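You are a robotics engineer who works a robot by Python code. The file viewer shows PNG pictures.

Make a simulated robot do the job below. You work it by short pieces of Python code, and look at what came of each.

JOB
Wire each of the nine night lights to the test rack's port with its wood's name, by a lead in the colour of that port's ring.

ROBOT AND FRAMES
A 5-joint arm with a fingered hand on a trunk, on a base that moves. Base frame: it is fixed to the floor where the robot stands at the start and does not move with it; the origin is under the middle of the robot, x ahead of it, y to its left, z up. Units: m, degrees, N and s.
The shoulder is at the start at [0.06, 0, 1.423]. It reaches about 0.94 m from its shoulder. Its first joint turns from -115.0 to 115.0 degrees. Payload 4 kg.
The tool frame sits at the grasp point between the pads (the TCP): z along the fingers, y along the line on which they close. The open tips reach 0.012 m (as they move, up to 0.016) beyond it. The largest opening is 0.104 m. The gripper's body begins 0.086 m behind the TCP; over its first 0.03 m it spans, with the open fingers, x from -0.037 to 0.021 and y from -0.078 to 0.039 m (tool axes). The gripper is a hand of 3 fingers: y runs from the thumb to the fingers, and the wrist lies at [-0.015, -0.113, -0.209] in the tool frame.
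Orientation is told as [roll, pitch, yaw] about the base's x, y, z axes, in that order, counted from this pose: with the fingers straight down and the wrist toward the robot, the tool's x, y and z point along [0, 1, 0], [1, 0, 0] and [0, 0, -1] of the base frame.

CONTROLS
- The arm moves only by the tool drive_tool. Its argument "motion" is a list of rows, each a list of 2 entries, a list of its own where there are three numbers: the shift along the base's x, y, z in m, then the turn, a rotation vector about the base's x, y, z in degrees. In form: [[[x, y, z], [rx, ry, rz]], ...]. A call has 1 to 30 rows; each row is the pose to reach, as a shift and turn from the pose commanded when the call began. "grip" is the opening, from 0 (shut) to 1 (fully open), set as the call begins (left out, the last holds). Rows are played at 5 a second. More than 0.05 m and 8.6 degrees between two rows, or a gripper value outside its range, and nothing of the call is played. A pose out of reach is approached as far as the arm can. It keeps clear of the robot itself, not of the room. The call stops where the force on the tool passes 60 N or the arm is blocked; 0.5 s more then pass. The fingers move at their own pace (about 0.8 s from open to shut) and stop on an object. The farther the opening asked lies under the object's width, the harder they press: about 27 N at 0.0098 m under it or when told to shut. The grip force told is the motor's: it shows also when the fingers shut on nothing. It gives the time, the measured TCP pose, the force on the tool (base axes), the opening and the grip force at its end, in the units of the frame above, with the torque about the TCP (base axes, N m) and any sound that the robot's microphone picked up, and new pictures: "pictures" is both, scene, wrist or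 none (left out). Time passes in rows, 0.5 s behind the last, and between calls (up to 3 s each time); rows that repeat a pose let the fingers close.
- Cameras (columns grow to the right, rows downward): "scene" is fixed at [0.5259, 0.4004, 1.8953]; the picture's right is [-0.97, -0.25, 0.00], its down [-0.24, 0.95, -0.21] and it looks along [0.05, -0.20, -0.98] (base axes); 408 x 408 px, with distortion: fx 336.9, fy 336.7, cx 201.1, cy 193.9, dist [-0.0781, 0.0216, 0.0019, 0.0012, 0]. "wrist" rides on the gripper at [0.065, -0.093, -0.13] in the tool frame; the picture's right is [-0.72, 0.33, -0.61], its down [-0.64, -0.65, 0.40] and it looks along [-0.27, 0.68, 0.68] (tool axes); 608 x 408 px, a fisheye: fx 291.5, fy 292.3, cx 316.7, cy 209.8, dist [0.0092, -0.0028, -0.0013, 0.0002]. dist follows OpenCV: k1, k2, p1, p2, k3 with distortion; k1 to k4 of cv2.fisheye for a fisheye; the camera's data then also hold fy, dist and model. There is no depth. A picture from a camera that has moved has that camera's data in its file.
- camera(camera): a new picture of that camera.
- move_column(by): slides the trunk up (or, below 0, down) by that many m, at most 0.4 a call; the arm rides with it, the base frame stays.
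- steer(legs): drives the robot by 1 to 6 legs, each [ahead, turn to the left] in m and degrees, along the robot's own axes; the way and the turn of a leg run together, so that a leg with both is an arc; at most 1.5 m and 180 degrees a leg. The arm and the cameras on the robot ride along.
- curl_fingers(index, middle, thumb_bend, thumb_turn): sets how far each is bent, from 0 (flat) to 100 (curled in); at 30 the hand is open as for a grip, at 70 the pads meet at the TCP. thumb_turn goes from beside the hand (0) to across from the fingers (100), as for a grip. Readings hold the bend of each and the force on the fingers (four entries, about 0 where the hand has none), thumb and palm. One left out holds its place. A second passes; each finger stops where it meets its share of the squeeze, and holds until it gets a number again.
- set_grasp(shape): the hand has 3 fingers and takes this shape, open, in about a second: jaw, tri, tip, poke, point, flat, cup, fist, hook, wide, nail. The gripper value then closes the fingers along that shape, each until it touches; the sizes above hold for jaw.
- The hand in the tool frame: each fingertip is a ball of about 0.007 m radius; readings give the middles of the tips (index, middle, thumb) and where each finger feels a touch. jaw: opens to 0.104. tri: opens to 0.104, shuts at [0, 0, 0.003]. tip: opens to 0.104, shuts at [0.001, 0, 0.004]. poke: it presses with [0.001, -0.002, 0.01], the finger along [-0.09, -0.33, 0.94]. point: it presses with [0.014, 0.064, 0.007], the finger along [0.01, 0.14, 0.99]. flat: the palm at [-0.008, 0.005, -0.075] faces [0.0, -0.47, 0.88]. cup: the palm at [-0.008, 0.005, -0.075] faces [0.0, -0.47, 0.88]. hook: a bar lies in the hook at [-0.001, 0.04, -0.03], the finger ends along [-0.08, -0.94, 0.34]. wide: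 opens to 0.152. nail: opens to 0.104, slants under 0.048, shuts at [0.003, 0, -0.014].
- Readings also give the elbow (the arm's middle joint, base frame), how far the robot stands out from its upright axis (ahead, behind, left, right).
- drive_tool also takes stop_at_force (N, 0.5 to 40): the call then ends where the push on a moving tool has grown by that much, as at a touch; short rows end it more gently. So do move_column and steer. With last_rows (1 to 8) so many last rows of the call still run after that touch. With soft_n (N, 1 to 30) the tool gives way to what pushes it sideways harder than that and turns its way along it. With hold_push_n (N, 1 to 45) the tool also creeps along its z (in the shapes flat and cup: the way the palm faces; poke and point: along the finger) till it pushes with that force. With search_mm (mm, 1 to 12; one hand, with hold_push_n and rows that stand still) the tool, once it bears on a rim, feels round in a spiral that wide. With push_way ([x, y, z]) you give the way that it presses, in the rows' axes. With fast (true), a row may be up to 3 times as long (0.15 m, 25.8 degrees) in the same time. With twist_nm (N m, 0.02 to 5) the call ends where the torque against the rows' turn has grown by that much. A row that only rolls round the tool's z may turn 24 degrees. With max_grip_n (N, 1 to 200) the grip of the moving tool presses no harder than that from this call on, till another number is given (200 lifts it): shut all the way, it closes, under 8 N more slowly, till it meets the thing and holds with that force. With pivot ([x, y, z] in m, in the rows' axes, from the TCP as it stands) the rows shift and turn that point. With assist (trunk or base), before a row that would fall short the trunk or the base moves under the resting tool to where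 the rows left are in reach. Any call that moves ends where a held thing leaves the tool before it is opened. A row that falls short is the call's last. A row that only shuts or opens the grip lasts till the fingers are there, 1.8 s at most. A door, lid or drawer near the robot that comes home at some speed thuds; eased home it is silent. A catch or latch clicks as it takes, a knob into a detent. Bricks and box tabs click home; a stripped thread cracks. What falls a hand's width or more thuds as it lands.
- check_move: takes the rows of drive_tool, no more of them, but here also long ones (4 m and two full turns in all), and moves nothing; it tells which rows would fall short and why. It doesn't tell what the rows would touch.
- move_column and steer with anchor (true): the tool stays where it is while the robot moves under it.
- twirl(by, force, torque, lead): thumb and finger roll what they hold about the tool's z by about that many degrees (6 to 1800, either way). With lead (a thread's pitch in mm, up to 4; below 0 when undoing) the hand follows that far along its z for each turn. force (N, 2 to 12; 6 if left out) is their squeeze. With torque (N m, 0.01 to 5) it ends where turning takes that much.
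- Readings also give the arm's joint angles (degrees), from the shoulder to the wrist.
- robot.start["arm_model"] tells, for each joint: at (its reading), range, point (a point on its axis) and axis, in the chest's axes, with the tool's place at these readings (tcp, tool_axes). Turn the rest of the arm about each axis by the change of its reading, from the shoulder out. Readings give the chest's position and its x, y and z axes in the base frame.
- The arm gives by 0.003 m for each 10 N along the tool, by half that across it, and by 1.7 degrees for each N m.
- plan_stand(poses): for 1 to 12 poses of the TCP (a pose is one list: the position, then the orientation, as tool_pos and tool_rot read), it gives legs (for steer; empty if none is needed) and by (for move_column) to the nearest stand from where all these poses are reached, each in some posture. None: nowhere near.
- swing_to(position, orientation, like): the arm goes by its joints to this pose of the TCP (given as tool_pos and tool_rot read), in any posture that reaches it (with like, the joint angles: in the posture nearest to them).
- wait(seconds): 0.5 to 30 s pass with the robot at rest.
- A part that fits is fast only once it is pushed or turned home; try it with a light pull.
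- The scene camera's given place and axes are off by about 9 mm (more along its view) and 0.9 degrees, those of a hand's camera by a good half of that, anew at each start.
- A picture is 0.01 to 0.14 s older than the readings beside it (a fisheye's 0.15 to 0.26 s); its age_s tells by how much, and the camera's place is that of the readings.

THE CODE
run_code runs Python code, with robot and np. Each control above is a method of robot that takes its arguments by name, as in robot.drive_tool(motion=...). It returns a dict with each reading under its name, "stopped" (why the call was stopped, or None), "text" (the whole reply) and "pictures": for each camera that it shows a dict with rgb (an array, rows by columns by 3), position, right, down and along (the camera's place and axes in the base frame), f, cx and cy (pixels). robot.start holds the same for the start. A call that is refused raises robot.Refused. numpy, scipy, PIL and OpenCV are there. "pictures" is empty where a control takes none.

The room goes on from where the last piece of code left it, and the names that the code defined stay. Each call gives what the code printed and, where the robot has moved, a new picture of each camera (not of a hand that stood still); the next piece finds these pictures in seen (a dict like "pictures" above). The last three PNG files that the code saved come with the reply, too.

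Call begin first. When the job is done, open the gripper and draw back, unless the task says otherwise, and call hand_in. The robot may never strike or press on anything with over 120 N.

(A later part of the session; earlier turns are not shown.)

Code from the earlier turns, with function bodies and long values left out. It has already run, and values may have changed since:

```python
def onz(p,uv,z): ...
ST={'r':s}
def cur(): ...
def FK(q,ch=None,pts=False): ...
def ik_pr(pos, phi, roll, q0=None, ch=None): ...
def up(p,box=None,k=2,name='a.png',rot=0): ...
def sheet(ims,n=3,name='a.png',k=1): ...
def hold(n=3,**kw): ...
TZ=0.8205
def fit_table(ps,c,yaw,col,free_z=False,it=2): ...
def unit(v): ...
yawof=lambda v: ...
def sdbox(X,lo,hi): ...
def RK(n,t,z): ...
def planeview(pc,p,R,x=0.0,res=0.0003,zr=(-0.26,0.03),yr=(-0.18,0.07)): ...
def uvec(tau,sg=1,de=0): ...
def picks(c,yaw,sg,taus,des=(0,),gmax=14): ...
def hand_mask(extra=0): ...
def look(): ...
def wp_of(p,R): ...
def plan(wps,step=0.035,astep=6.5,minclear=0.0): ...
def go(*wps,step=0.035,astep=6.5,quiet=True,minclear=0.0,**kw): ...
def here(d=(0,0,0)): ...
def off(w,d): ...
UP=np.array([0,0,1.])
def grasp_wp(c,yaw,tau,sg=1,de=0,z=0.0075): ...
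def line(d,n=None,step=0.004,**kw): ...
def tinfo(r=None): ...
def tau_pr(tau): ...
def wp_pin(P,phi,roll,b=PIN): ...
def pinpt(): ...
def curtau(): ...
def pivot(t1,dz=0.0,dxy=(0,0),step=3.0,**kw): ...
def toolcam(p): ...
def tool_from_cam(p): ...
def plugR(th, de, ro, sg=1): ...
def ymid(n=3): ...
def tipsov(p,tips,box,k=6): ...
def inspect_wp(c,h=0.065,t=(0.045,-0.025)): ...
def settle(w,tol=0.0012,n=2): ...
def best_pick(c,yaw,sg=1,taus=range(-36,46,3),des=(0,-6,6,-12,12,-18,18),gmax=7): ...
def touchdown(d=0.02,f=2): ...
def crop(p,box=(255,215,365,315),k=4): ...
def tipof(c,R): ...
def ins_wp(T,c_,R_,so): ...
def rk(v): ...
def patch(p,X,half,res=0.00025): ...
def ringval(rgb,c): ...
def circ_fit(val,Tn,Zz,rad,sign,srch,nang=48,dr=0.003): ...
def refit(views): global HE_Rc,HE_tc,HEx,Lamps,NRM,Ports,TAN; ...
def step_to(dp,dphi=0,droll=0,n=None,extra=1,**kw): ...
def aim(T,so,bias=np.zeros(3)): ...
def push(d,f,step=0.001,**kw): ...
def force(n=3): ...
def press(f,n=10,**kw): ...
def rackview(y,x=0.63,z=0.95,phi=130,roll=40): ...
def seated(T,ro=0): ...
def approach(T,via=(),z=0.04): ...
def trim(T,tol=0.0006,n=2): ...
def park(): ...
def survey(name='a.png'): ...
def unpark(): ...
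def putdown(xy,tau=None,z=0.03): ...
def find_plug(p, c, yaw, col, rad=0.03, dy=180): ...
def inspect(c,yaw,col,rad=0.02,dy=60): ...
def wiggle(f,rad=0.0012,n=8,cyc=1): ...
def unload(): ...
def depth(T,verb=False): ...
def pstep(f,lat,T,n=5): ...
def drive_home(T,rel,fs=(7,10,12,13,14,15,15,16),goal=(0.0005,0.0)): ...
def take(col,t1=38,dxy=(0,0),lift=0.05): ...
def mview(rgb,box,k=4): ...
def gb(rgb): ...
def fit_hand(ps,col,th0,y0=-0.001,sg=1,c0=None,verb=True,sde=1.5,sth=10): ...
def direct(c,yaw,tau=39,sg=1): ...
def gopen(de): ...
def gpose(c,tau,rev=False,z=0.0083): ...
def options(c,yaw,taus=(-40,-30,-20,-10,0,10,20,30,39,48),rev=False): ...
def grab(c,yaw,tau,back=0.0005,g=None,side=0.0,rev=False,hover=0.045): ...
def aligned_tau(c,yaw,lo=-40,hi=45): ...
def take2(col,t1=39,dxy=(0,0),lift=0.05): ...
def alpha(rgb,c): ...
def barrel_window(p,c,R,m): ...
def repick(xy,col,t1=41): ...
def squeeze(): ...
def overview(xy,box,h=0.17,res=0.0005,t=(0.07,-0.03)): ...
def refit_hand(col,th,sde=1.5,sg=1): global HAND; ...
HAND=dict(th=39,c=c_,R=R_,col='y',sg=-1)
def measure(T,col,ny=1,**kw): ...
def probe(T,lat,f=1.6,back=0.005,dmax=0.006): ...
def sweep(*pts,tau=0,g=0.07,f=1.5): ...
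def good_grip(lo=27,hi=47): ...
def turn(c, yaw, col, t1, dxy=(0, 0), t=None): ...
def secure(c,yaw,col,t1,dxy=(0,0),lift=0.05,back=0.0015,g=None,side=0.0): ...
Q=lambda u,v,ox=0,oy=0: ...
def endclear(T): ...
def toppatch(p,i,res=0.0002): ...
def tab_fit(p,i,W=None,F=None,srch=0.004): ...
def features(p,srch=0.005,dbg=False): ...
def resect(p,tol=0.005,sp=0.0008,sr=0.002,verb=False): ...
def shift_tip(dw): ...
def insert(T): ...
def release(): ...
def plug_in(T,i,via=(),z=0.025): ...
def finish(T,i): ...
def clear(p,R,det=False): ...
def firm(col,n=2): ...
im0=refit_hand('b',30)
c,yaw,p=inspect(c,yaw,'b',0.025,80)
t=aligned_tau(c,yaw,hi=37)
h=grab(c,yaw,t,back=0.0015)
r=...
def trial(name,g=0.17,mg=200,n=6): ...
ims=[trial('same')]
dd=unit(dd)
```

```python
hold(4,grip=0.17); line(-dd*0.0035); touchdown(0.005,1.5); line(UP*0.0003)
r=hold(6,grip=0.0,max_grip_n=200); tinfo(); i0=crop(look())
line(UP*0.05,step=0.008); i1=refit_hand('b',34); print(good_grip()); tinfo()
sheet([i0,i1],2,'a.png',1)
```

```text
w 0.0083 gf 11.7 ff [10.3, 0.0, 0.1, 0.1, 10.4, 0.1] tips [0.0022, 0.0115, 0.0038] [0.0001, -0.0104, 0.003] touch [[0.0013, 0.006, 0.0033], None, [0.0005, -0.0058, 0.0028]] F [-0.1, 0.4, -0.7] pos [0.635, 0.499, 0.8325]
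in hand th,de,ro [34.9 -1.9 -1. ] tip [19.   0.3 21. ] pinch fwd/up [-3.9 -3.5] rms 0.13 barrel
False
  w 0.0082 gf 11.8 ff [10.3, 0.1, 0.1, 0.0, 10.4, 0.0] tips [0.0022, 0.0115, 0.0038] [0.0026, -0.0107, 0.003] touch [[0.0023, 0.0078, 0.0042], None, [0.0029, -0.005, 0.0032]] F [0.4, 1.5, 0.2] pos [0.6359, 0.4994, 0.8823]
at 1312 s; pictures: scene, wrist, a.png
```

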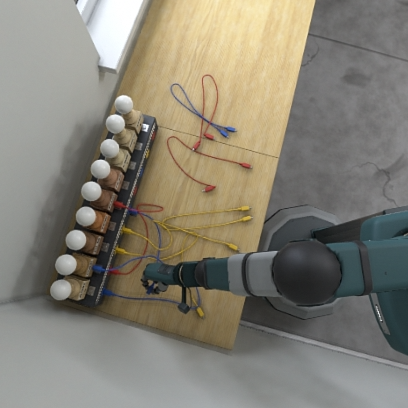

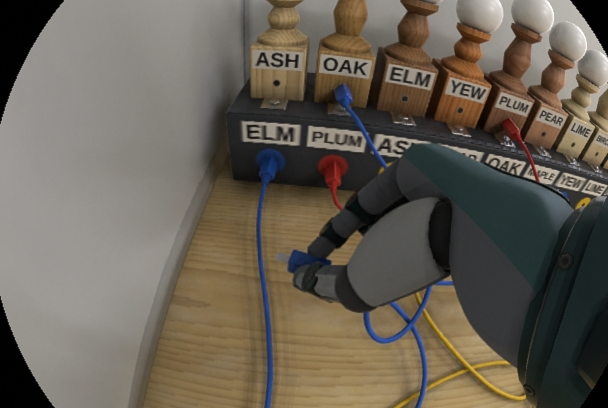

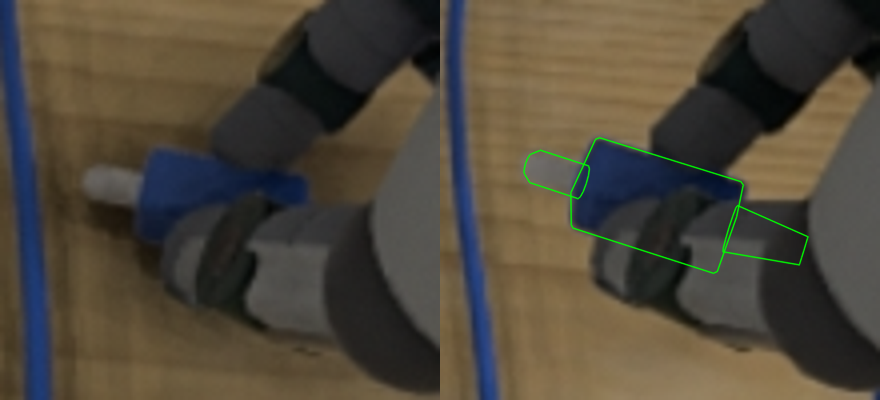

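```python
def fwdv(): return unit(np.cross(cur()[1][:,1],-UP))
def reclose(n=3,fwd=0.0,g=0.16):
    for i in range(n):
        hold(3,grip=g,max_grip_n=200)
        if i==0:
            if abs(fwd)>1e-4: line(fwdv()*fwd)
            touchdown(0.004,1.5); line(UP*0.0003)
        r=hold(5,grip=0.0); print('reclose gf',r['grip_force'],'w',r['width'])
        if r['grip_force']>20: return True
    return False
line(-UP*0.04,step=0.008); touchdown(0.015,1.5)
reclose(3,0.0025); i0=crop(look())
line(UP*0.05,step=0.008); i1=refit_hand('b',34); print(good_grip()); tinfo()
sheet([i0,i1],2,'a.png',1)
```

```text
reclose gf 12.1 w 0.0092
reclose gf 12.7 w 0.0106
reclose gf 12.6 w 0.0074
in hand th,de,ro [36.1 -1.7  0.7] tip [17.  -0.5 18.7] pinch fwd/up [-0.9 -2.3] rms 0.1 barrel
False
  w 0.0074 gf 12.2 ff [11.9, 0.0, 0.0, 0.0, 11.9, 0.0] tips [0.0012, 0.0109, 0.0041] [0.0007, -0.0112, 0.0032] touch [[0.0007, 0.0067, 0.0039], None, [0.0012, -0.0062, 0.0028]] F [-0.3, 0.3, -0.6] pos [0.6355, 0.5006, 0.8829]
at 1331 s; pictures: scene, wrist, a.png
```

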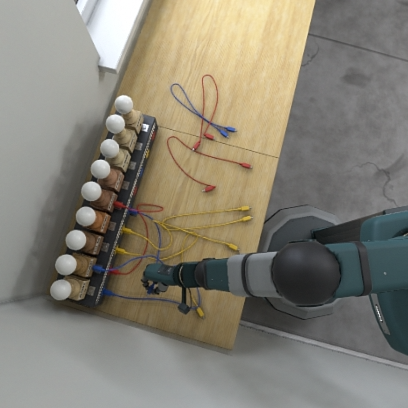

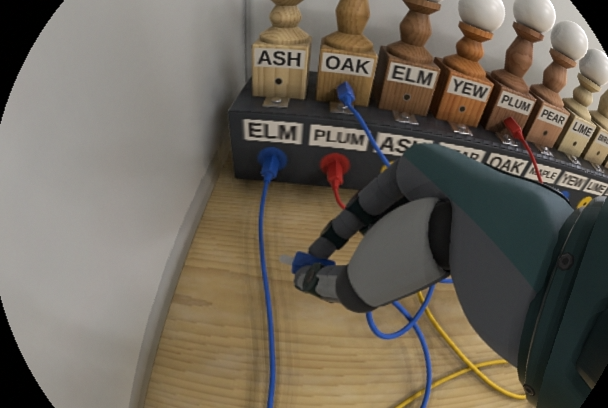

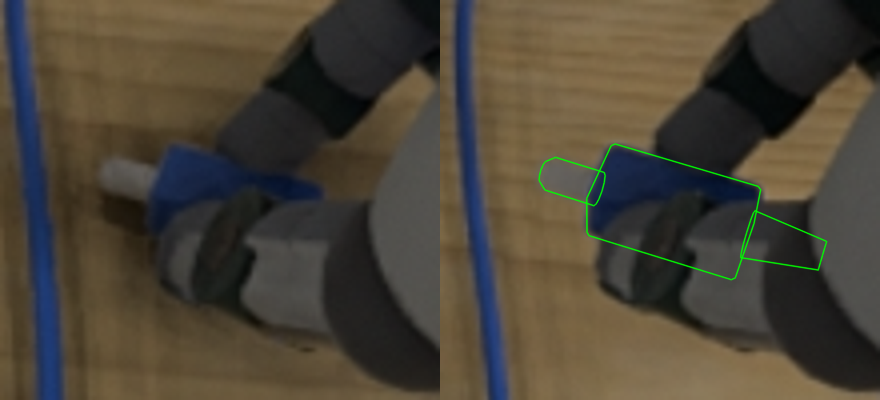

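```python
line(-UP*0.04,step=0.008); touchdown(0.015,1.5); print('closed touch z',ST['r']['tool_pos'])
hold(3,grip=0.17,max_grip_n=200); line(-fwdv()*0.001); touchdown(0.004,1.5); print('open touch z',ST['r']['tool_pos'])
for i in range(5):
    line(UP*0.0005); r=hold(5,grip=0.0); print(i,'gf',r['grip_force'],'w',r['width'],r['tool_pos'],r['ft_force'])
    if r['grip_force']>20: break
    hold(3,grip=0.17)
i0=crop(look())
line(UP*0.05,step=0.008); i1=refit_hand('b',34); print(good_grip()); tinfo()
sheet([i0,i1],2,'a.png',1)
```

```text
closed touch z [0.6381, 0.5008, 0.8312]
open touch z [0.6364, 0.4996, 0.8322]
0 gf 12.2 w 0.006 [0.636, 0.4999, 0.8326] [-0.7, 0.2, 0.9]
1 gf 12.1 w 0.0063 [0.6361, 0.5, 0.833] [0.1, -0.7, 0.1]
2 gf 27.0 w 0.005 [0.638, 0.4991, 0.8334] [-0.2, -0.5, -0.5]
in hand th,de,ro [37.2 -2.8 -0.4] tip [16.6 -1.7 21.9] pinch fwd/up [-2.7 -4.6] rms 0.12 barrel
False
  w 0.0052 gf 27.0 ff [26.8, 0.0, 0.1, 0.0, 26.9, 0.0] tips [0.0009, 0.0088, 0.0039] [-0.0004, -0.0105, 0.0022] touch [[0.0014, 0.0052, 0.0043], None, [0.0014, -0.0063, 0.0032]] F [0.1, -0.4, 0.0] pos [0.6354, 0.5015, 0.8834]
at 1350 s; pictures: scene, wrist, a.png
```

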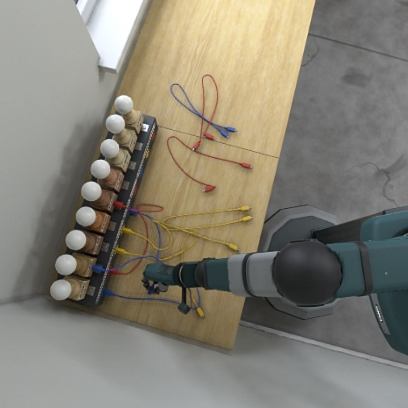

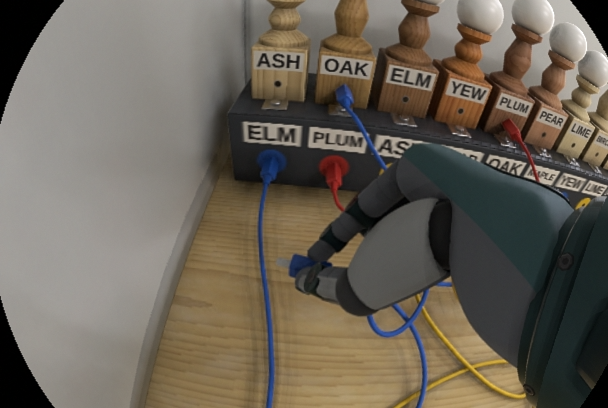

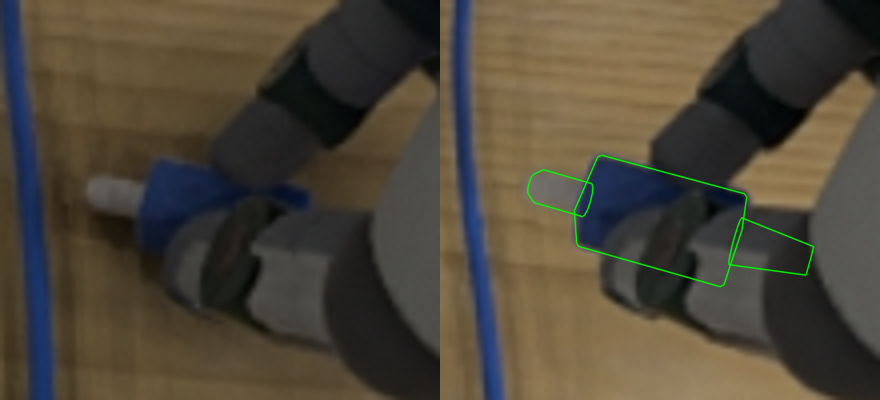

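```python
line(-UP*0.042,step=0.008); touchdown(0.015,1.5); print('touch z',ST['r']['tool_pos'],ST['r']['ft_force'])
hold(3,grip=0.0,max_grip_n=1.5); tinfo()
r=line(-UP*0.005,step=0.0007,stop_at_force=6); tinfo()
for i in range(6):
    F=force()
    if F[2]<0.8: break
    line(UP*max(0.0004,F[2]*0.0003))
tinfo(); line(UP*0.0005); hold(5,grip=0.0,max_grip_n=200); tinfo()
i0=crop(look())
line(UP*0.05,step=0.008); i1=refit_hand('b',34); print(good_grip()); tinfo()
sheet([i0,i1],2,'a.png',1)
```

```text
touch z [0.6361, 0.5005, 0.8327] [-1.0, 0.5, 1.1]
  w 0.0069 gf 1.9 ff [3.2, 0.1, 0.0, 0.0, 3.6, 0.0] tips [0.0009, 0.0099, 0.0053] [0.0005, -0.0132, 0.0027] touch [[0.0009, 0.0054, 0.0044], None, [0.0017, -0.0074, 0.0029]] F [-1.2, -0.1, 1.7] pos [0.6363, 0.5005, 0.8327]
  w 0.0083 gf 1.4 ff [2.4, 0.0, 0.0, 0.1, 3.2, 0.0] tips [0.0012, 0.0097, 0.0037] [-0.0004, -0.0146, 0.0036] touch [[0.0005, 0.0037, 0.0031], None, [0.0002, -0.0088, 0.0049]] F [0.2, 0.8, 1.9] pos [0.6368, 0.5003, 0.8327]
  w 0.0082 gf 1.3 ff [2.4, 0.0, 0.0, 0.0, 2.3, 0.1] tips [0.0012, 0.0097, 0.0037] [-0.0004, -0.0146, 0.0036] touch [[-0.0004, 0.0043, 0.0042], None, [0.0009, -0.008, 0.0026]] F [0.1, -1.0, 0.0] pos [0.6361, 0.499, 0.8336]
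  w 0.0051 gf 27.5 ff [25.1, 0.0, 0.1, 0.0, 25.1, 0.0] tips [0.0013, 0.0093, 0.0039] [-0.001, -0.0113, 0.0015] touch [[0.0006, 0.005, 0.0041], None, [-0.0001, -0.0071, 0.0031]] F [-0.2, 0.0, 0.4] pos [0.6361, 0.499, 0.8336]
in hand th,de,ro [33.5  0.3 -1.7] tip [18.9 -0.8 20.2] pinch fwd/up [-3.2 -3.4] rms 0.13 barrel
True
  w 0.0047 gf 27.5 ff [25.1, 0.0, 0.0, 0.1, 25.0, 0.0] tips [0.0013, 0.0093, 0.0039] [0.0026, -0.0102, 0.0018] touch [[0.0019, 0.0052, 0.0038], None, [0.0021, -0.0065, 0.0026]] F [1.0, 0.5, 0.6] pos [0.6384, 0.4993, 0.8842]
at 1369 s; pictures: scene, wrist, a.png
```

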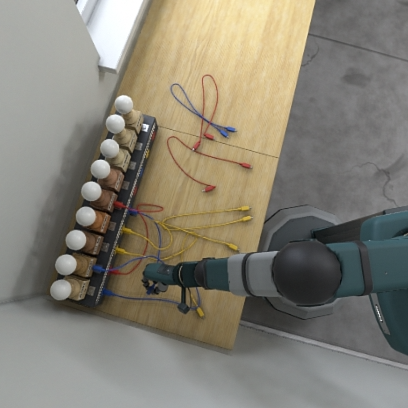

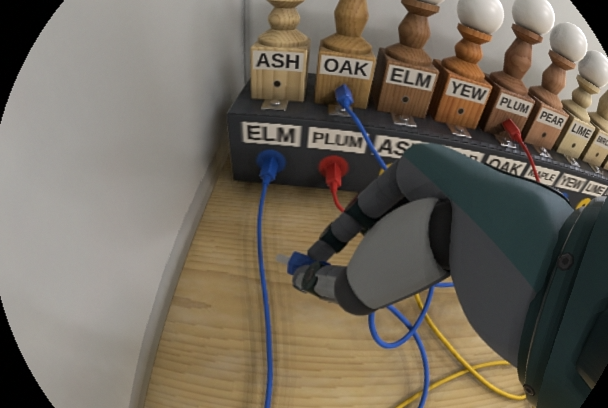

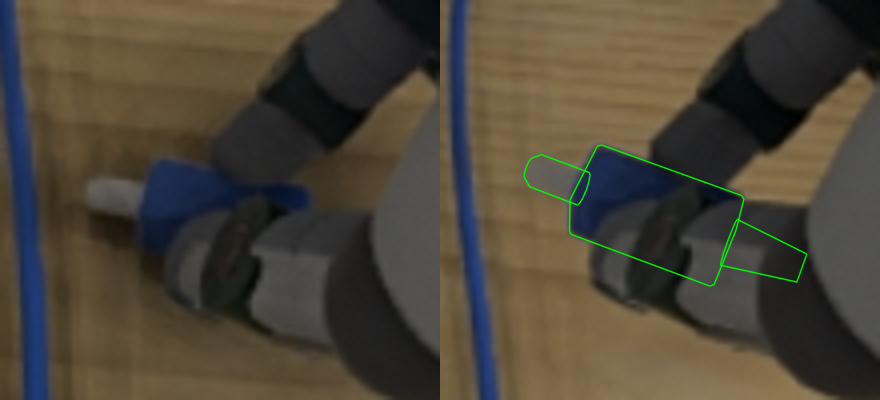

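```python
def seat_down(f=9):
    hold(3,grip=0.0,max_grip_n=1.2)
    r=hold(8,hold_push_n=f,push_way=[0,0,-1]); print('pressed',r['tool_pos'],r['ft_force'])
    for i in range(7):
        F=force()
        if F[2]<0.9: break
        line(UP*max(0.0004,F[2]*0.00025))
    line(UP*0.0008); hold(5,grip=0.0,max_grip_n=200); tinfo()
line(-UP*0.042,step=0.008); touchdown(0.015,1.5); print('touch z',ST['r']['tool_pos'],ST['r']['ft_force'])
seat_down(9)
i0=crop(look())
line(UP*0.05,step=0.008); i1=refit_hand('b',34); print(good_grip()); tinfo()
sheet([i0,i1],2,'a.png',1)
```

```text
touch z [0.6366, 0.5003, 0.8324] [0.4, -0.5, 0.9]
pressed [0.6368, 0.501, 0.8332] [0.1, -3.2, 9.4]
  w 0.0027 gf 26.7 ff [28.7, 0.0, 0.0, 0.1, 28.6, 0.0] tips [0.0022, 0.0077, 0.0039] [-0.0053, -0.0099, 0.0026] touch [[-0.0004, 0.0052, 0.0036], None, [-0.0031, -0.0063, 0.0018]] F [0.1, -0.7, 1.3] pos [0.6353, 0.5012, 0.8336]
in hand th,de,ro [52.6 -0.8  0.8] tip [-35.7  -1.3  29.6] pinch fwd/up [ 22.7 -44.2] rms 0.11 
False
  w 0.0002 gf 27.1 ff [0.0, 0.0, 0.0, 0.0, 0.0, 0.1] tips [0.0031, -0.0071, -0.0001] [-0.0077, 0.0007, 0.0002] touch None F [0.4, 0.6, 0.3] pos [0.6367, 0.4991, 0.8842]
at 1388 s; pictures: scene, wrist, a.png
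```

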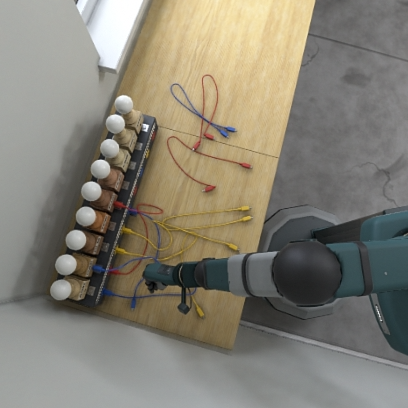

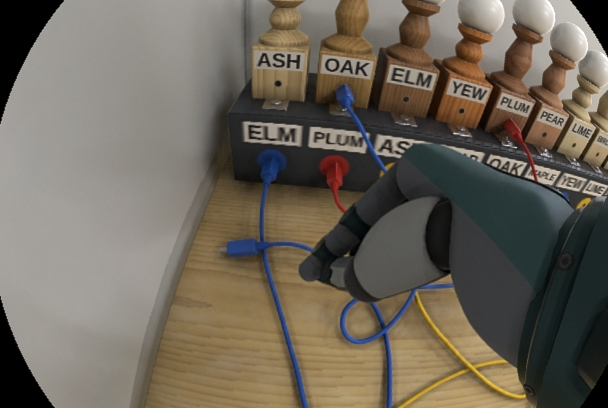

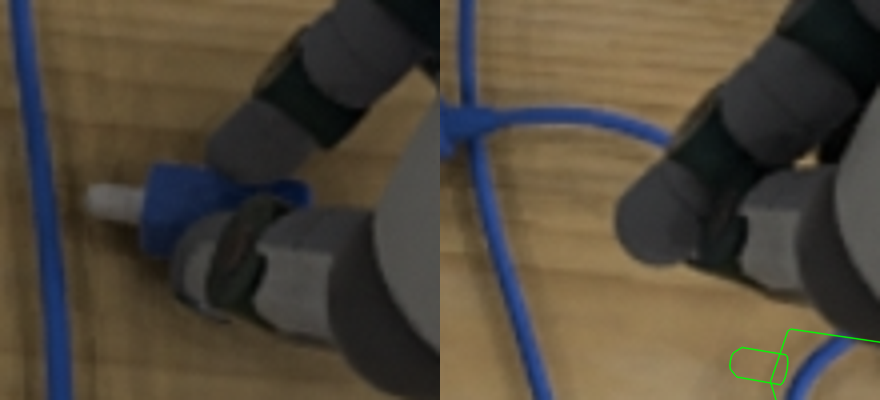

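```python
hold(3,grip=0.2); p=look(); c=onz(p,(241,247),TZ+0.005); print(c)
img,pr=overview(np.array([0.64,0.53,0]),(0.40,0.80,0.30,0.66),h=0.14,res=0.0005); up(img,None,1,'a.png')
c,yaw,sc=find_plug(pr,c,90,'b',0.02,60); print(c,yaw,sc); print(options(c,yaw))
```

```text
[0.688  0.5625 0.8255]
[0.685  0.5625 0.8205] 102 0.899608
[(-40, -55, np.True_, 0.005), (-30, -47, np.True_, 0.006), (-20, -38, np.True_, 0.01), (-10, -25, np.True_, 0.012), (0, -11, np.True_, 0.012), (10, 2, np.True_, 0.012), (20, 14, np.True_, 0.011), (30, 24, np.True_, 0.01), (39, 30, np.True_, 0.009), (48, 35, np.True_, 0.008)]
at 1395 s; pictures: scene, wrist, a.png
```

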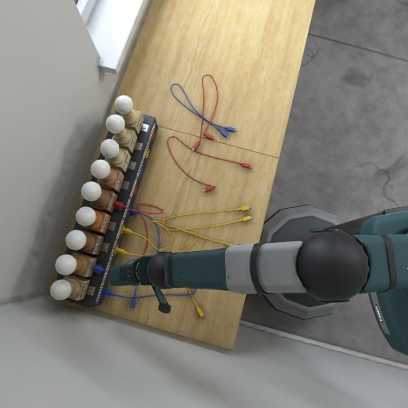

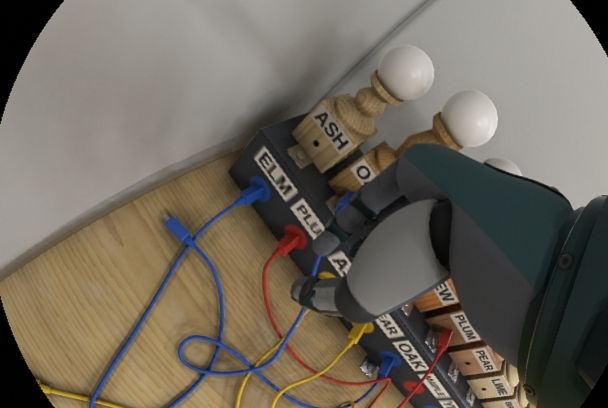

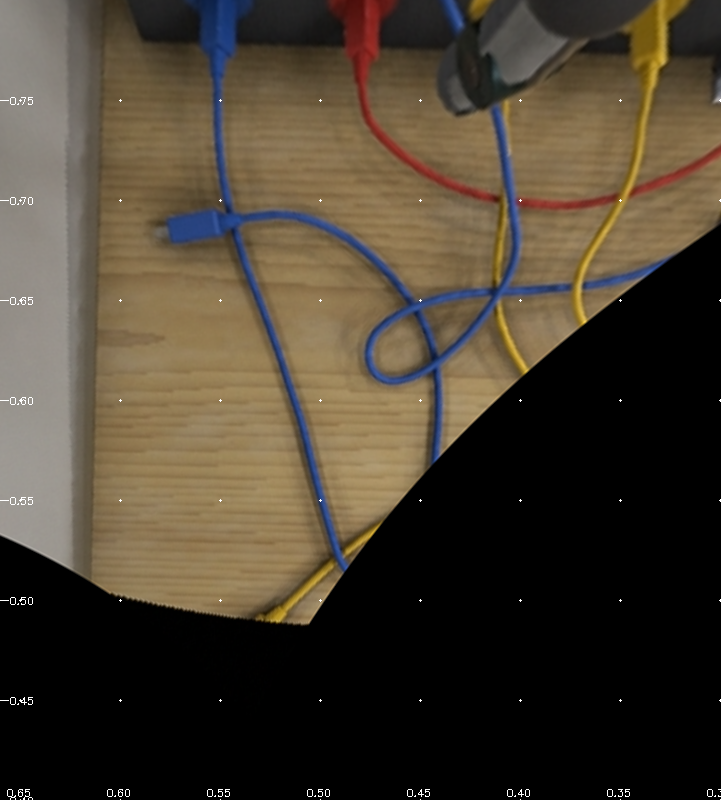

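```python
print(clear(*FK(ik_pr(*inspect_wp(c))[0]),True))
c,yaw,p=inspect(c,yaw,'b',0.02,40); t=aligned_tau(c,yaw); w=gpose(c,t); print(t,clear(w[0][0],w[4],True))
up(p,(140,170,380,370),4,'a.png')
```

```text
{'table': (0.065, 0), 'rack': (0.0161, 3), 'lamps': (0.0422, 4), 'bulbs': (0.0706, 8), 'wall': (0.0471, 13), 'plugs': (0.0278, 0)}
plug [0.6857 0.561  0.8257] 99.2 d-psi 75 score 0.9 rms 0.3
10.247739097115367 {'table': (0.0116, 0), 'rack': (0.0469, 4), 'lamps': (0.0794, 4), 'bulbs': (0.1303, 8), 'wall': (0.0203, 13), 'plugs': (0.0118, 3)}
at 1396 s; pictures: scene, wrist, a.png
```

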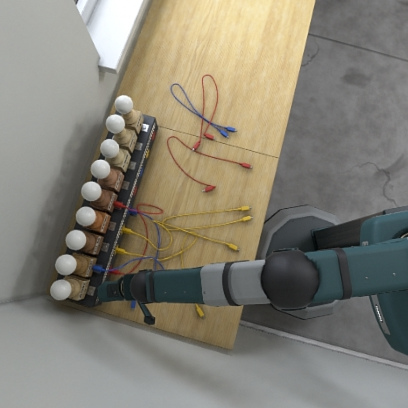

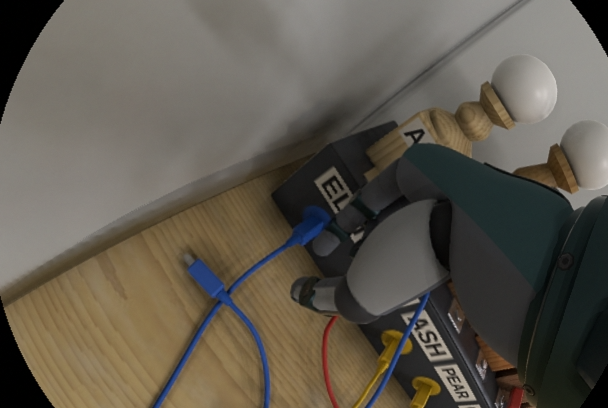

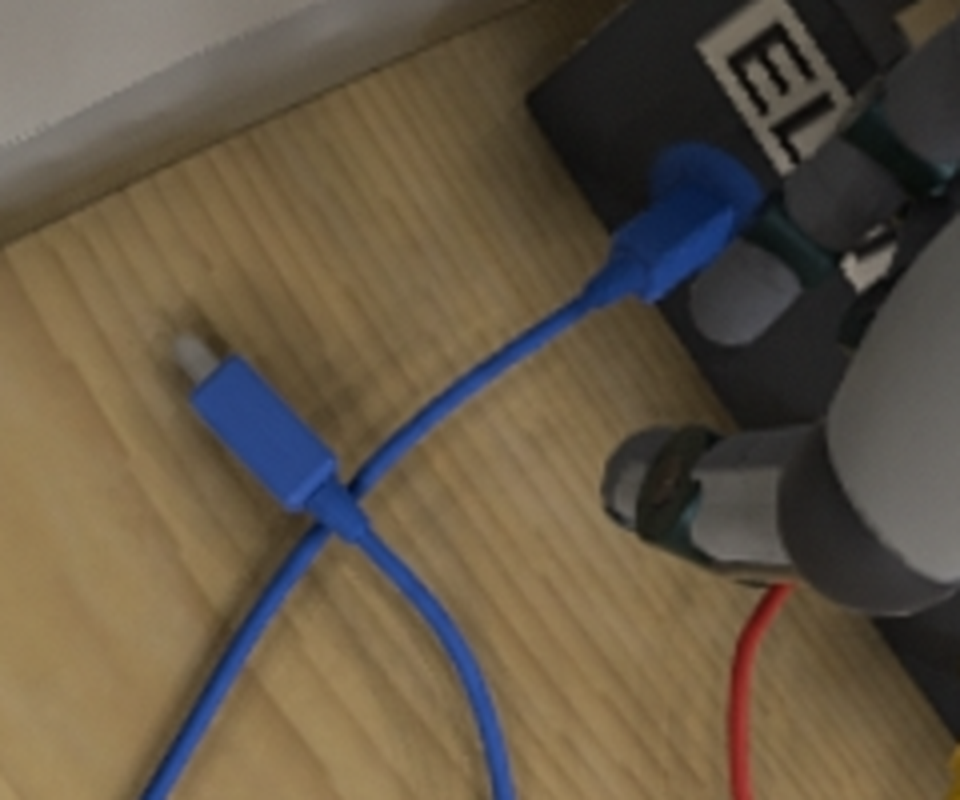

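```python
h=grab(c,yaw,10,back=-0.001); assert h<0.0112
line(UP*0.0006); hold(8,grip=0.0,max_grip_n=8); tinfo(); line(UP*0.015,step=0.005); i0=crop(look())
w=wp_pin(np.array([0.645,0.505,TZ+0.024]),*tau_pr(10)); go(w,step=0.01); touchdown(0.02,2); P=pinpt(); hold(4,grip=0.2); line(UP*0.03,step=0.008)
c,yaw,p=inspect(P,100,'b',0.025,60); print(aligned_tau(c,yaw))
up(p,None,1.5,'a.png')
```

```text
tau 10 askew 0 touch h 9.4 xy err [-0.1  0. ] True
  w 0.0106 gf 7.9 ff [6.4, 0.0, 0.0, 0.1, 6.4, 0.0] tips [0.0006, 0.0102, 0.0042] [-0.0008, -0.0129, 0.002] touch [[0.0014, 0.0048, 0.0038], None, [-0.0003, -0.007, 0.0025]] F [-0.7, 0.2, 0.4] pos [0.6844, 0.5619, 0.8319]
plug [0.6474 0.5041 0.8257] 104.7 d-psi 83 score 0.84 rms 0.12
3.7227548403773554
at 1415 s; pictures: scene, wrist, a.png
```

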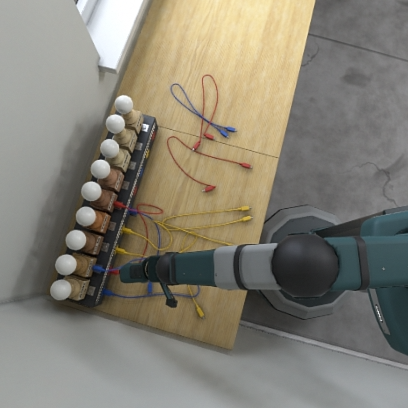

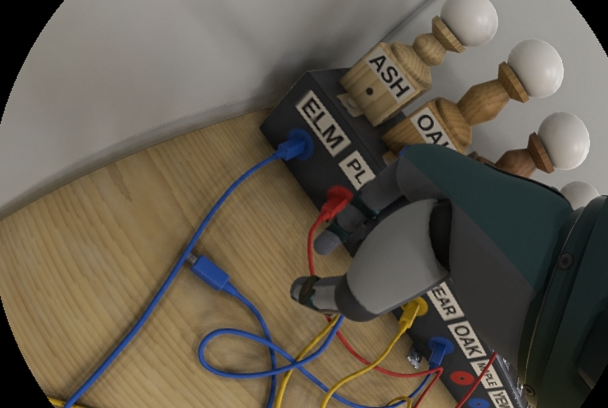

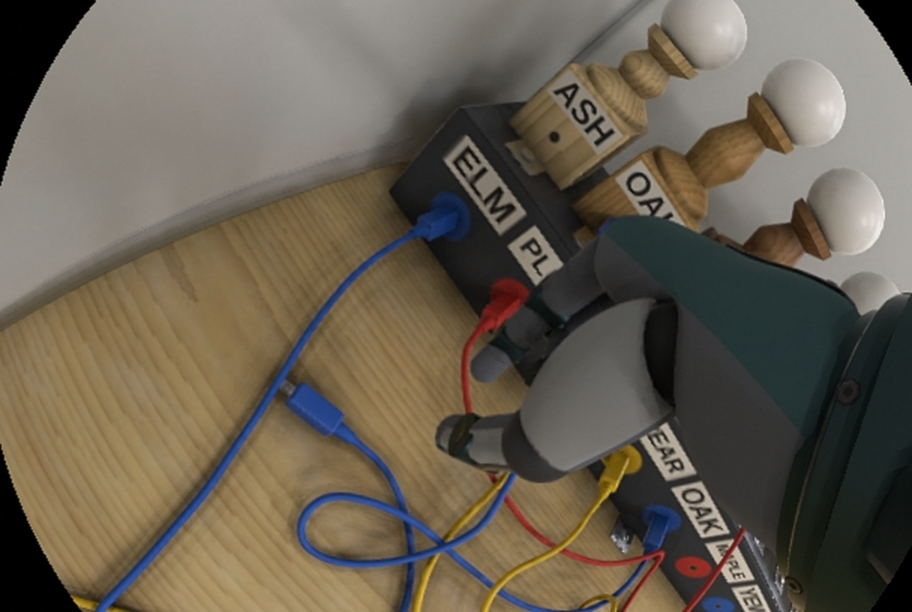

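```python
def lightclose(g):
    for i in range(3):
        r=hold(8,grip=0.0,max_grip_n=7); print('light',r['width'],r['grip_force'],r['finger forces'][0])
        if r['grip_force']>5.3: break
        if i<2: hold(3,grip=min(g,0.18),max_grip_n=200); line(UP*0.0004)
    hold(2,grip=0.0,max_grip_n=4)
def secure(c,yaw,col,t1,dxy=(0,0),lift=0.05,back=0.0015,g=None,side=0.0,t=None):
    t=aligned_tau(c,yaw,hi=t1+3) if t is None else t; h=grab(c,yaw,t,back=back,g=g,side=side); assert h<0.0112
    ims=[crop(look())]
    line(UP*(0.0004 if abs(t)<20 else 0.0007))
    lightclose(g or 0.18)
    if abs(curtau()-t1)>3: pivot(t1,0.0004,dxy); touchdown(0.005,1.5); line(UP*0.0004)
    tt=curtau(); hold(5,grip=0.0,max_grip_n=200); tinfo()
    line(UP*0.012,step=0.004); ims.append(refit_hand(col,tt)); 
    if good_grip(22,55): line(UP*(lift-0.012),step=0.008); ims.append(refit_hand(col,tt))
    print('gf',ST['r']['grip_force'],'good',good_grip()); return ims
ims=secure(c,yaw,'b',36,dxy=(0,-0.012),back=0.001); sheet(ims,3,'a.png',1)
```

```text
tau 3.7227548403773554 askew 0 touch h 9.4 xy err [0.7 0.6] True
light 0.008 7.0 7.0
  w 0.0046 gf 27.7 ff [25.1, 0.0, 0.0, 0.1, 25.5, 0.0] tips [0.0014, 0.0082, 0.0045] [-0.0014, -0.0093, 0.0014] touch [[0.0003, 0.0061, 0.003], None, [-0.0013, -0.0064, 0.002]] F [0.2, 0.3, 1.0] pos [0.6465, 0.4899, 0.8328]
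in hand th,de,ro [-1.1  0.2  1.5] tip [24.   0.2  6.6] pinch fwd/up [-2.2 -3.6] rms 0.29 barrel
gf 27.1 good False
at 1434 s; pictures: scene, wrist, a.png
```

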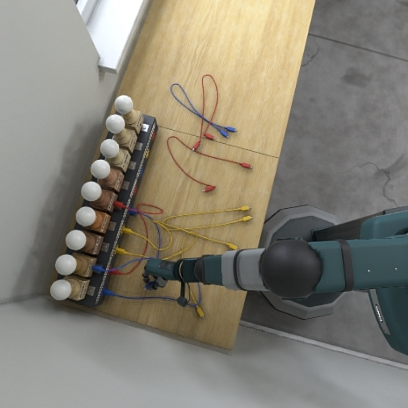

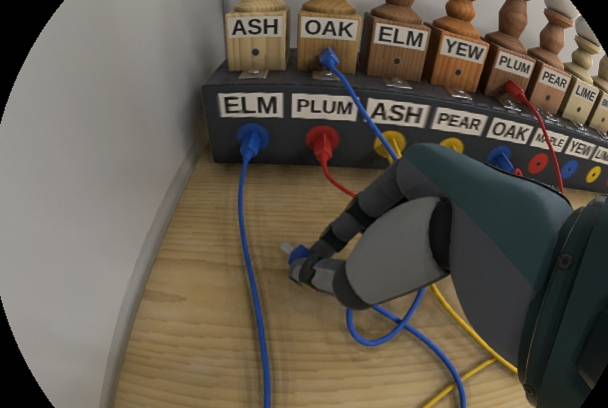

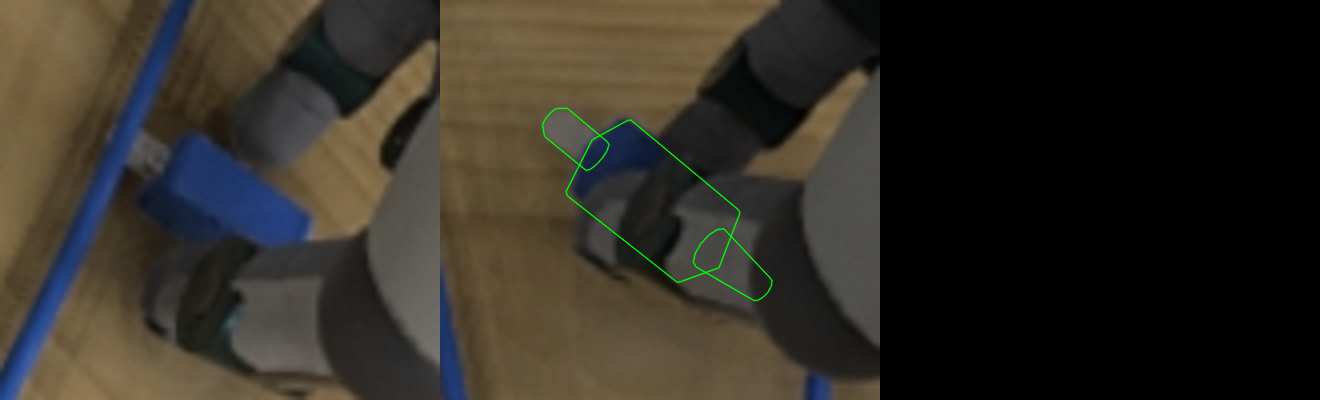

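```python
pivot(2,0.0); touchdown(0.02,2); P=pinpt(); i0=crop(look()); hold(4,grip=0.2); line(UP*0.03,step=0.008)
c,yaw,p=inspect(P,100,'b',0.025,60); print(aligned_tau(c,yaw))
t=aligned_tau(c,yaw); h=grab(c,yaw,t,back=0.001); ims=[i0,crop(look())]
hold(8,grip=0.0,max_grip_n=4); tinfo(); ims.append(crop(look()))
for t1 in (15,26,36):
    pivot(t1,0.0002,(0,-0.002)); tinfo(); ims.append(crop(look()))
sheet(ims,3,'a.png',1)
```

```text
plug [0.6295 0.4692 0.8257] 137.0 d-psi 118 score 0.36 rms 0.53
-22.987153097924043
tau -22.987153097924043 askew 0 touch h 10.3 xy err [-0.1  0.1] True
  w 0.0 gf 3.4 ff [0.1, 0.1, 0.1, 0.0, 0.0, 0.0] tips [0.0021, 0.0028, 0.0042] [-0.0004, -0.0047, 0.0048] touch None F [-0.1, -0.2, 1.2] pos [0.6294, 0.4695, 0.834]
  w 0.0 gf 3.2 ff [0.1, 0.0, 0.0, 0.0, 0.0, 0.1] tips [0.0021, 0.0028, 0.0042] [-0.0004, -0.0047, 0.0048] touch None F [-0.1, -0.2, 0.4] pos [0.6306, 0.4661, 0.8328]
  w 0.0 gf 2.5 ff [0.1, 0.1, 0.0, 0.1, 0.0, 0.0] tips [0.0025, 0.0039, 0.0034] [-0.0012, -0.0047, 0.0041] touch None F [0.3, -0.4, 1.1] pos [0.6298, 0.4624, 0.8332]
  w 0.0 gf 3.1 ff [0.0, 0.0, 0.0, 0.1, 0.0, 0.0] tips [0.0021, 0.0023, 0.0038] [-0.0008, -0.0049, 0.003] touch None F [0.3, -0.4, 0.5] pos [0.6303, 0.46, 0.8331]
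at 1461 s; pictures: scene, wrist, a.png
```

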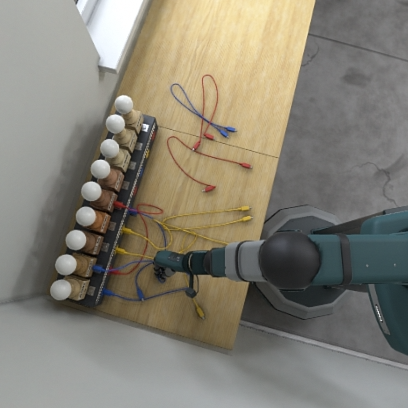

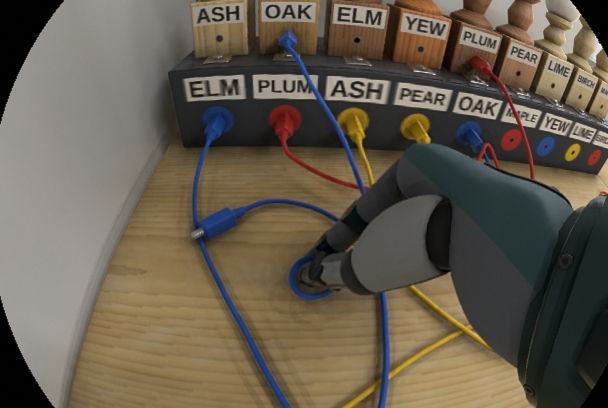

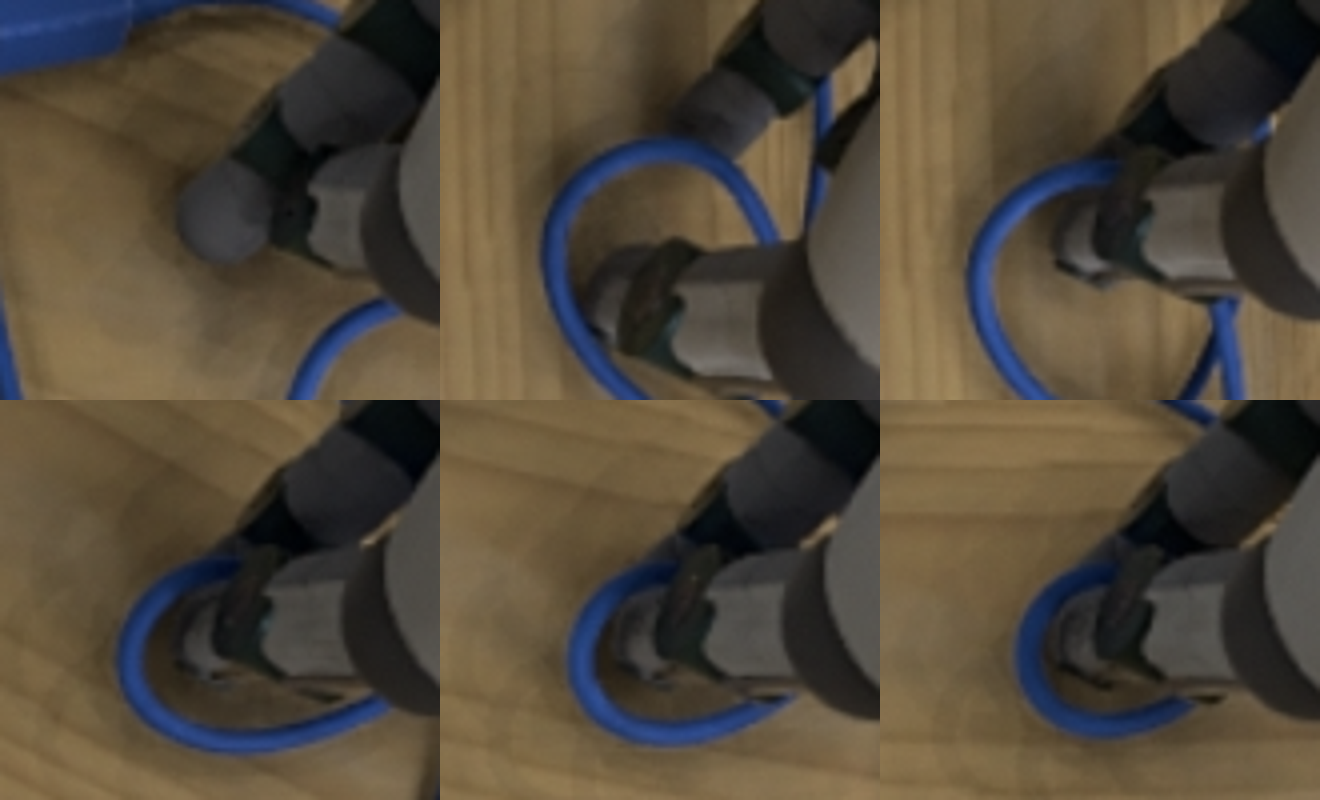

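```python
hold(4,grip=0.16,max_grip_n=200); z=cur()[1][:,2]; line(-z*0.015,step=0.003); i0=look(); line(-z*0.025,step=0.005); i1=look()
_inspect=inspect
def inspect(c,yaw,col,rad=0.02,dy=60,minsc=0.7):
    w=inspect_wp(c); wps=[w]
    if np.linalg.norm(cur()[0]-w[0])>0.1: wps=[off(w,UP*0.04)]+wps
    if cur()[0][2]<0.875: wps=[here(UP*(0.88-cur()[0][2]))]+wps
    go(*wps); p=look(); c,yaw,sc=find_plug(p,c,yaw,col,rad,dy); c,yaw,e=fit_table([p],c,yaw,col); print('plug',c,round(yaw,1),'d-psi',round((yaw-yawof(c-[0.055,0.274,0]))%360),'score',round(float(sc),2),'rms',round(e,2))
    assert sc>minsc,'low score'
    return c,yaw,p
sheet([i0['rgb'],i1['rgb']],2,'a.png',1)
```

```text
at 1466 s; pictures: scene, wrist, a.png
```

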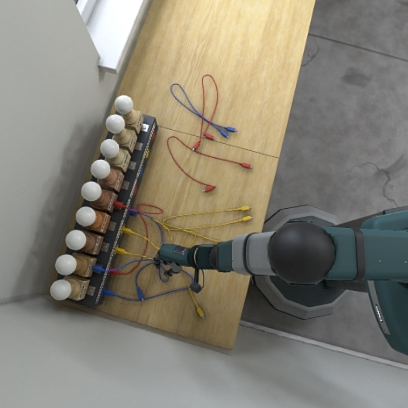

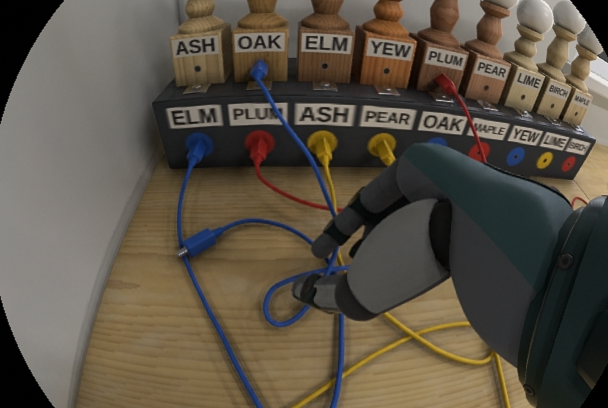

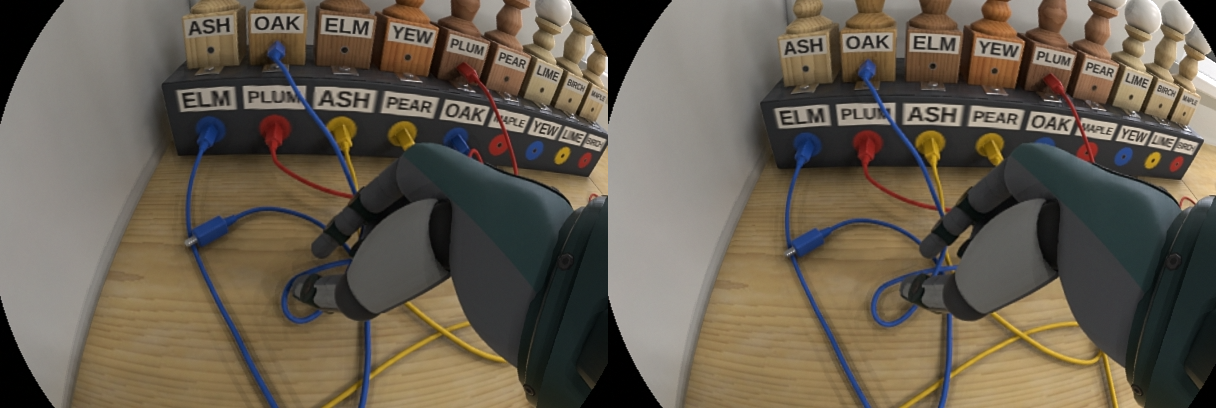

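```python
c=onz(i1,(200,243),TZ+0.006); print(c); line(UP*0.02,step=0.008)
c,yaw,p=inspect(c,125,'b',0.015,40); print(options(c,yaw),aligned_tau(c,yaw))
up(p,(140,170,380,370),4,'a.png')
```

```text
[0.6703 0.5291 0.8265]
plug [0.6704 0.5289 0.8257] 128.0 d-psi 106 score 0.86 rms 0.2
[(-40, -27, np.True_, 0.009), (-30, -19, np.True_, 0.01), (-20, -9, np.True_, 0.011), (-10, 3, np.True_, 0.012), (0, 17, np.True_, 0.012), (10, 31, np.True_, 0.012), (20, 43, np.True_, 0.011), (30, 52, np.True_, 0.01), (39, 59, np.True_, 0.009), (48, 64, np.True_, 0.008)] -12.207883464478952
at 1470 s; pictures: scene, wrist, a.png
```

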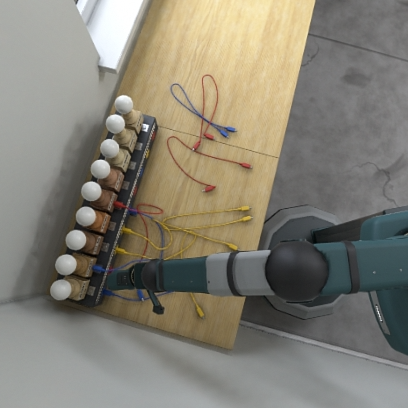

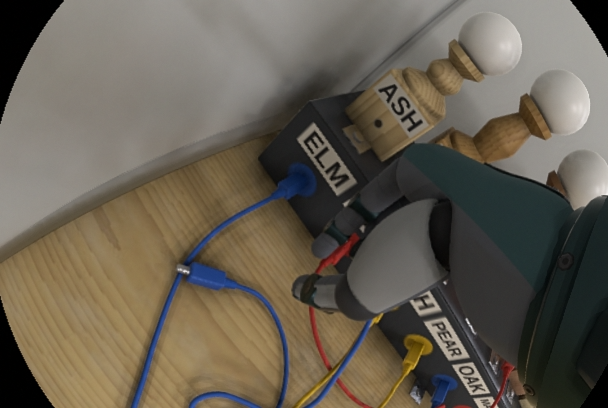

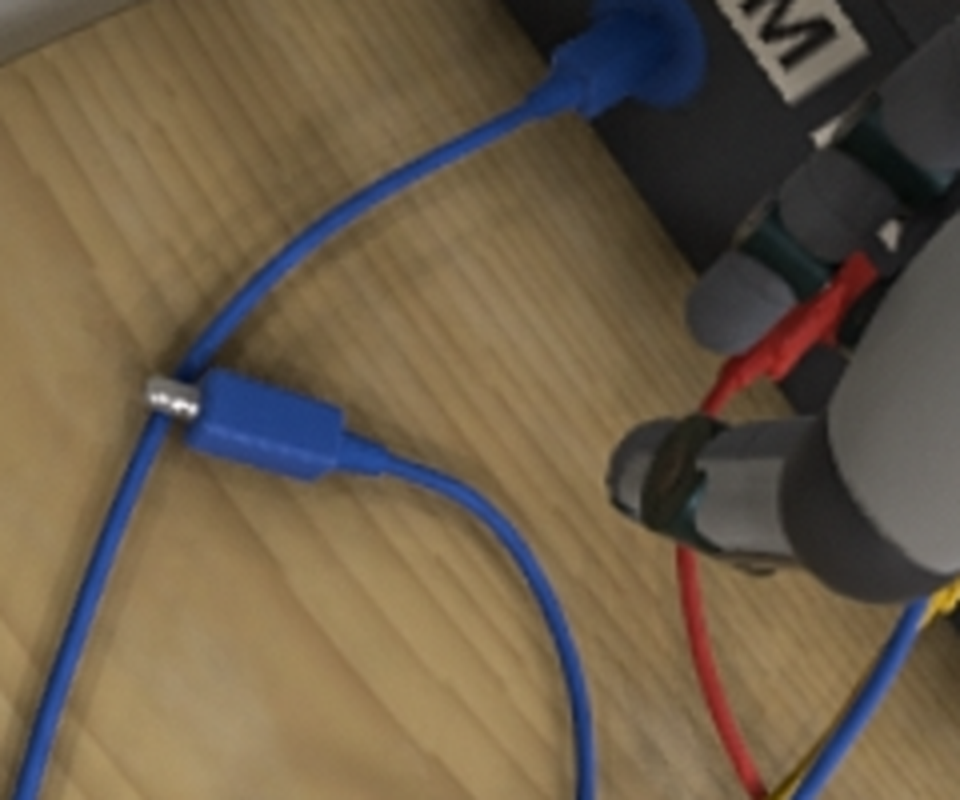

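```python
h=grab(c,yaw,-12,back=0.0012); assert h<0.0108; ims=[crop(look())]
hold(8,grip=0.0,max_grip_n=4); tinfo(); ims.append(crop(look()))
assert ST['r']['width']>0.004
pivot(5,0.0003,(0.0,-0.012)); tinfo(); ims.append(crop(look()))
pivot(20,0.0003,(-0.008,-0.008)); tinfo(); ims.append(crop(look()))
pivot(35,0.0,(-0.008,-0.004)); tinfo(); ims.append(crop(look()))
ims.append(refit_hand('b',33))
sheet(ims,3,'a.png',1)
```

```text
tau -12 askew 0 touch h 8.5 xy err [2.1 0.3] True
  w 0.0089 gf 3.2 ff [4.3, 0.0, 0.1, 0.0, 3.7, 0.1] tips [0.0006, 0.0105, 0.004] [0.0003, -0.0116, 0.0038] touch [[0.001, 0.0065, 0.0044], None, [-0.0002, -0.0067, 0.0034]] F [-0.7, -0.4, 0.8] pos [0.6729, 0.5288, 0.8324]
  w 0.0088 gf 3.9 ff [3.9, 0.1, 0.0, 0.0, 3.5, 0.0] tips [0.0006, 0.0105, 0.004] [0.0003, -0.0116, 0.0038] touch [[-0.0002, 0.0056, 0.0042], None, [0.0001, -0.0064, 0.0027]] F [0.1, 1.8, 1.3] pos [0.672, 0.5161, 0.8345]
  w 0.0098 gf 4.4 ff [3.4, 0.0, 0.0, 0.0, 3.3, 0.0] tips [0.0018, 0.0096, 0.0038] [-0.0004, -0.01, 0.003] touch [[0.0013, 0.0059, 0.0033], None, [0.0014, -0.0071, 0.0034]] F [0.7, 0.5, -0.4] pos [0.6634, 0.5072, 0.8339]
  w 0.0098 gf 4.2 ff [3.7, 0.0, 0.0, 0.0, 3.3, 0.0] tips [0.0018, 0.0096, 0.0038] [-0.0004, -0.01, 0.003] touch [[0.0006, 0.0058, 0.0019], None, [0.0015, -0.0069, 0.0031]] F [1.2, 0.8, -0.1] pos [0.6555, 0.5019, 0.8345]
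in hand th,de,ro [25.3 -0.2 -1.1] tip [22.9 -0.5 14.5] pinch fwd/up [-3.7 -0.1] rms 0.1
at 1487 s; pictures: scene, wrist, a.png
```

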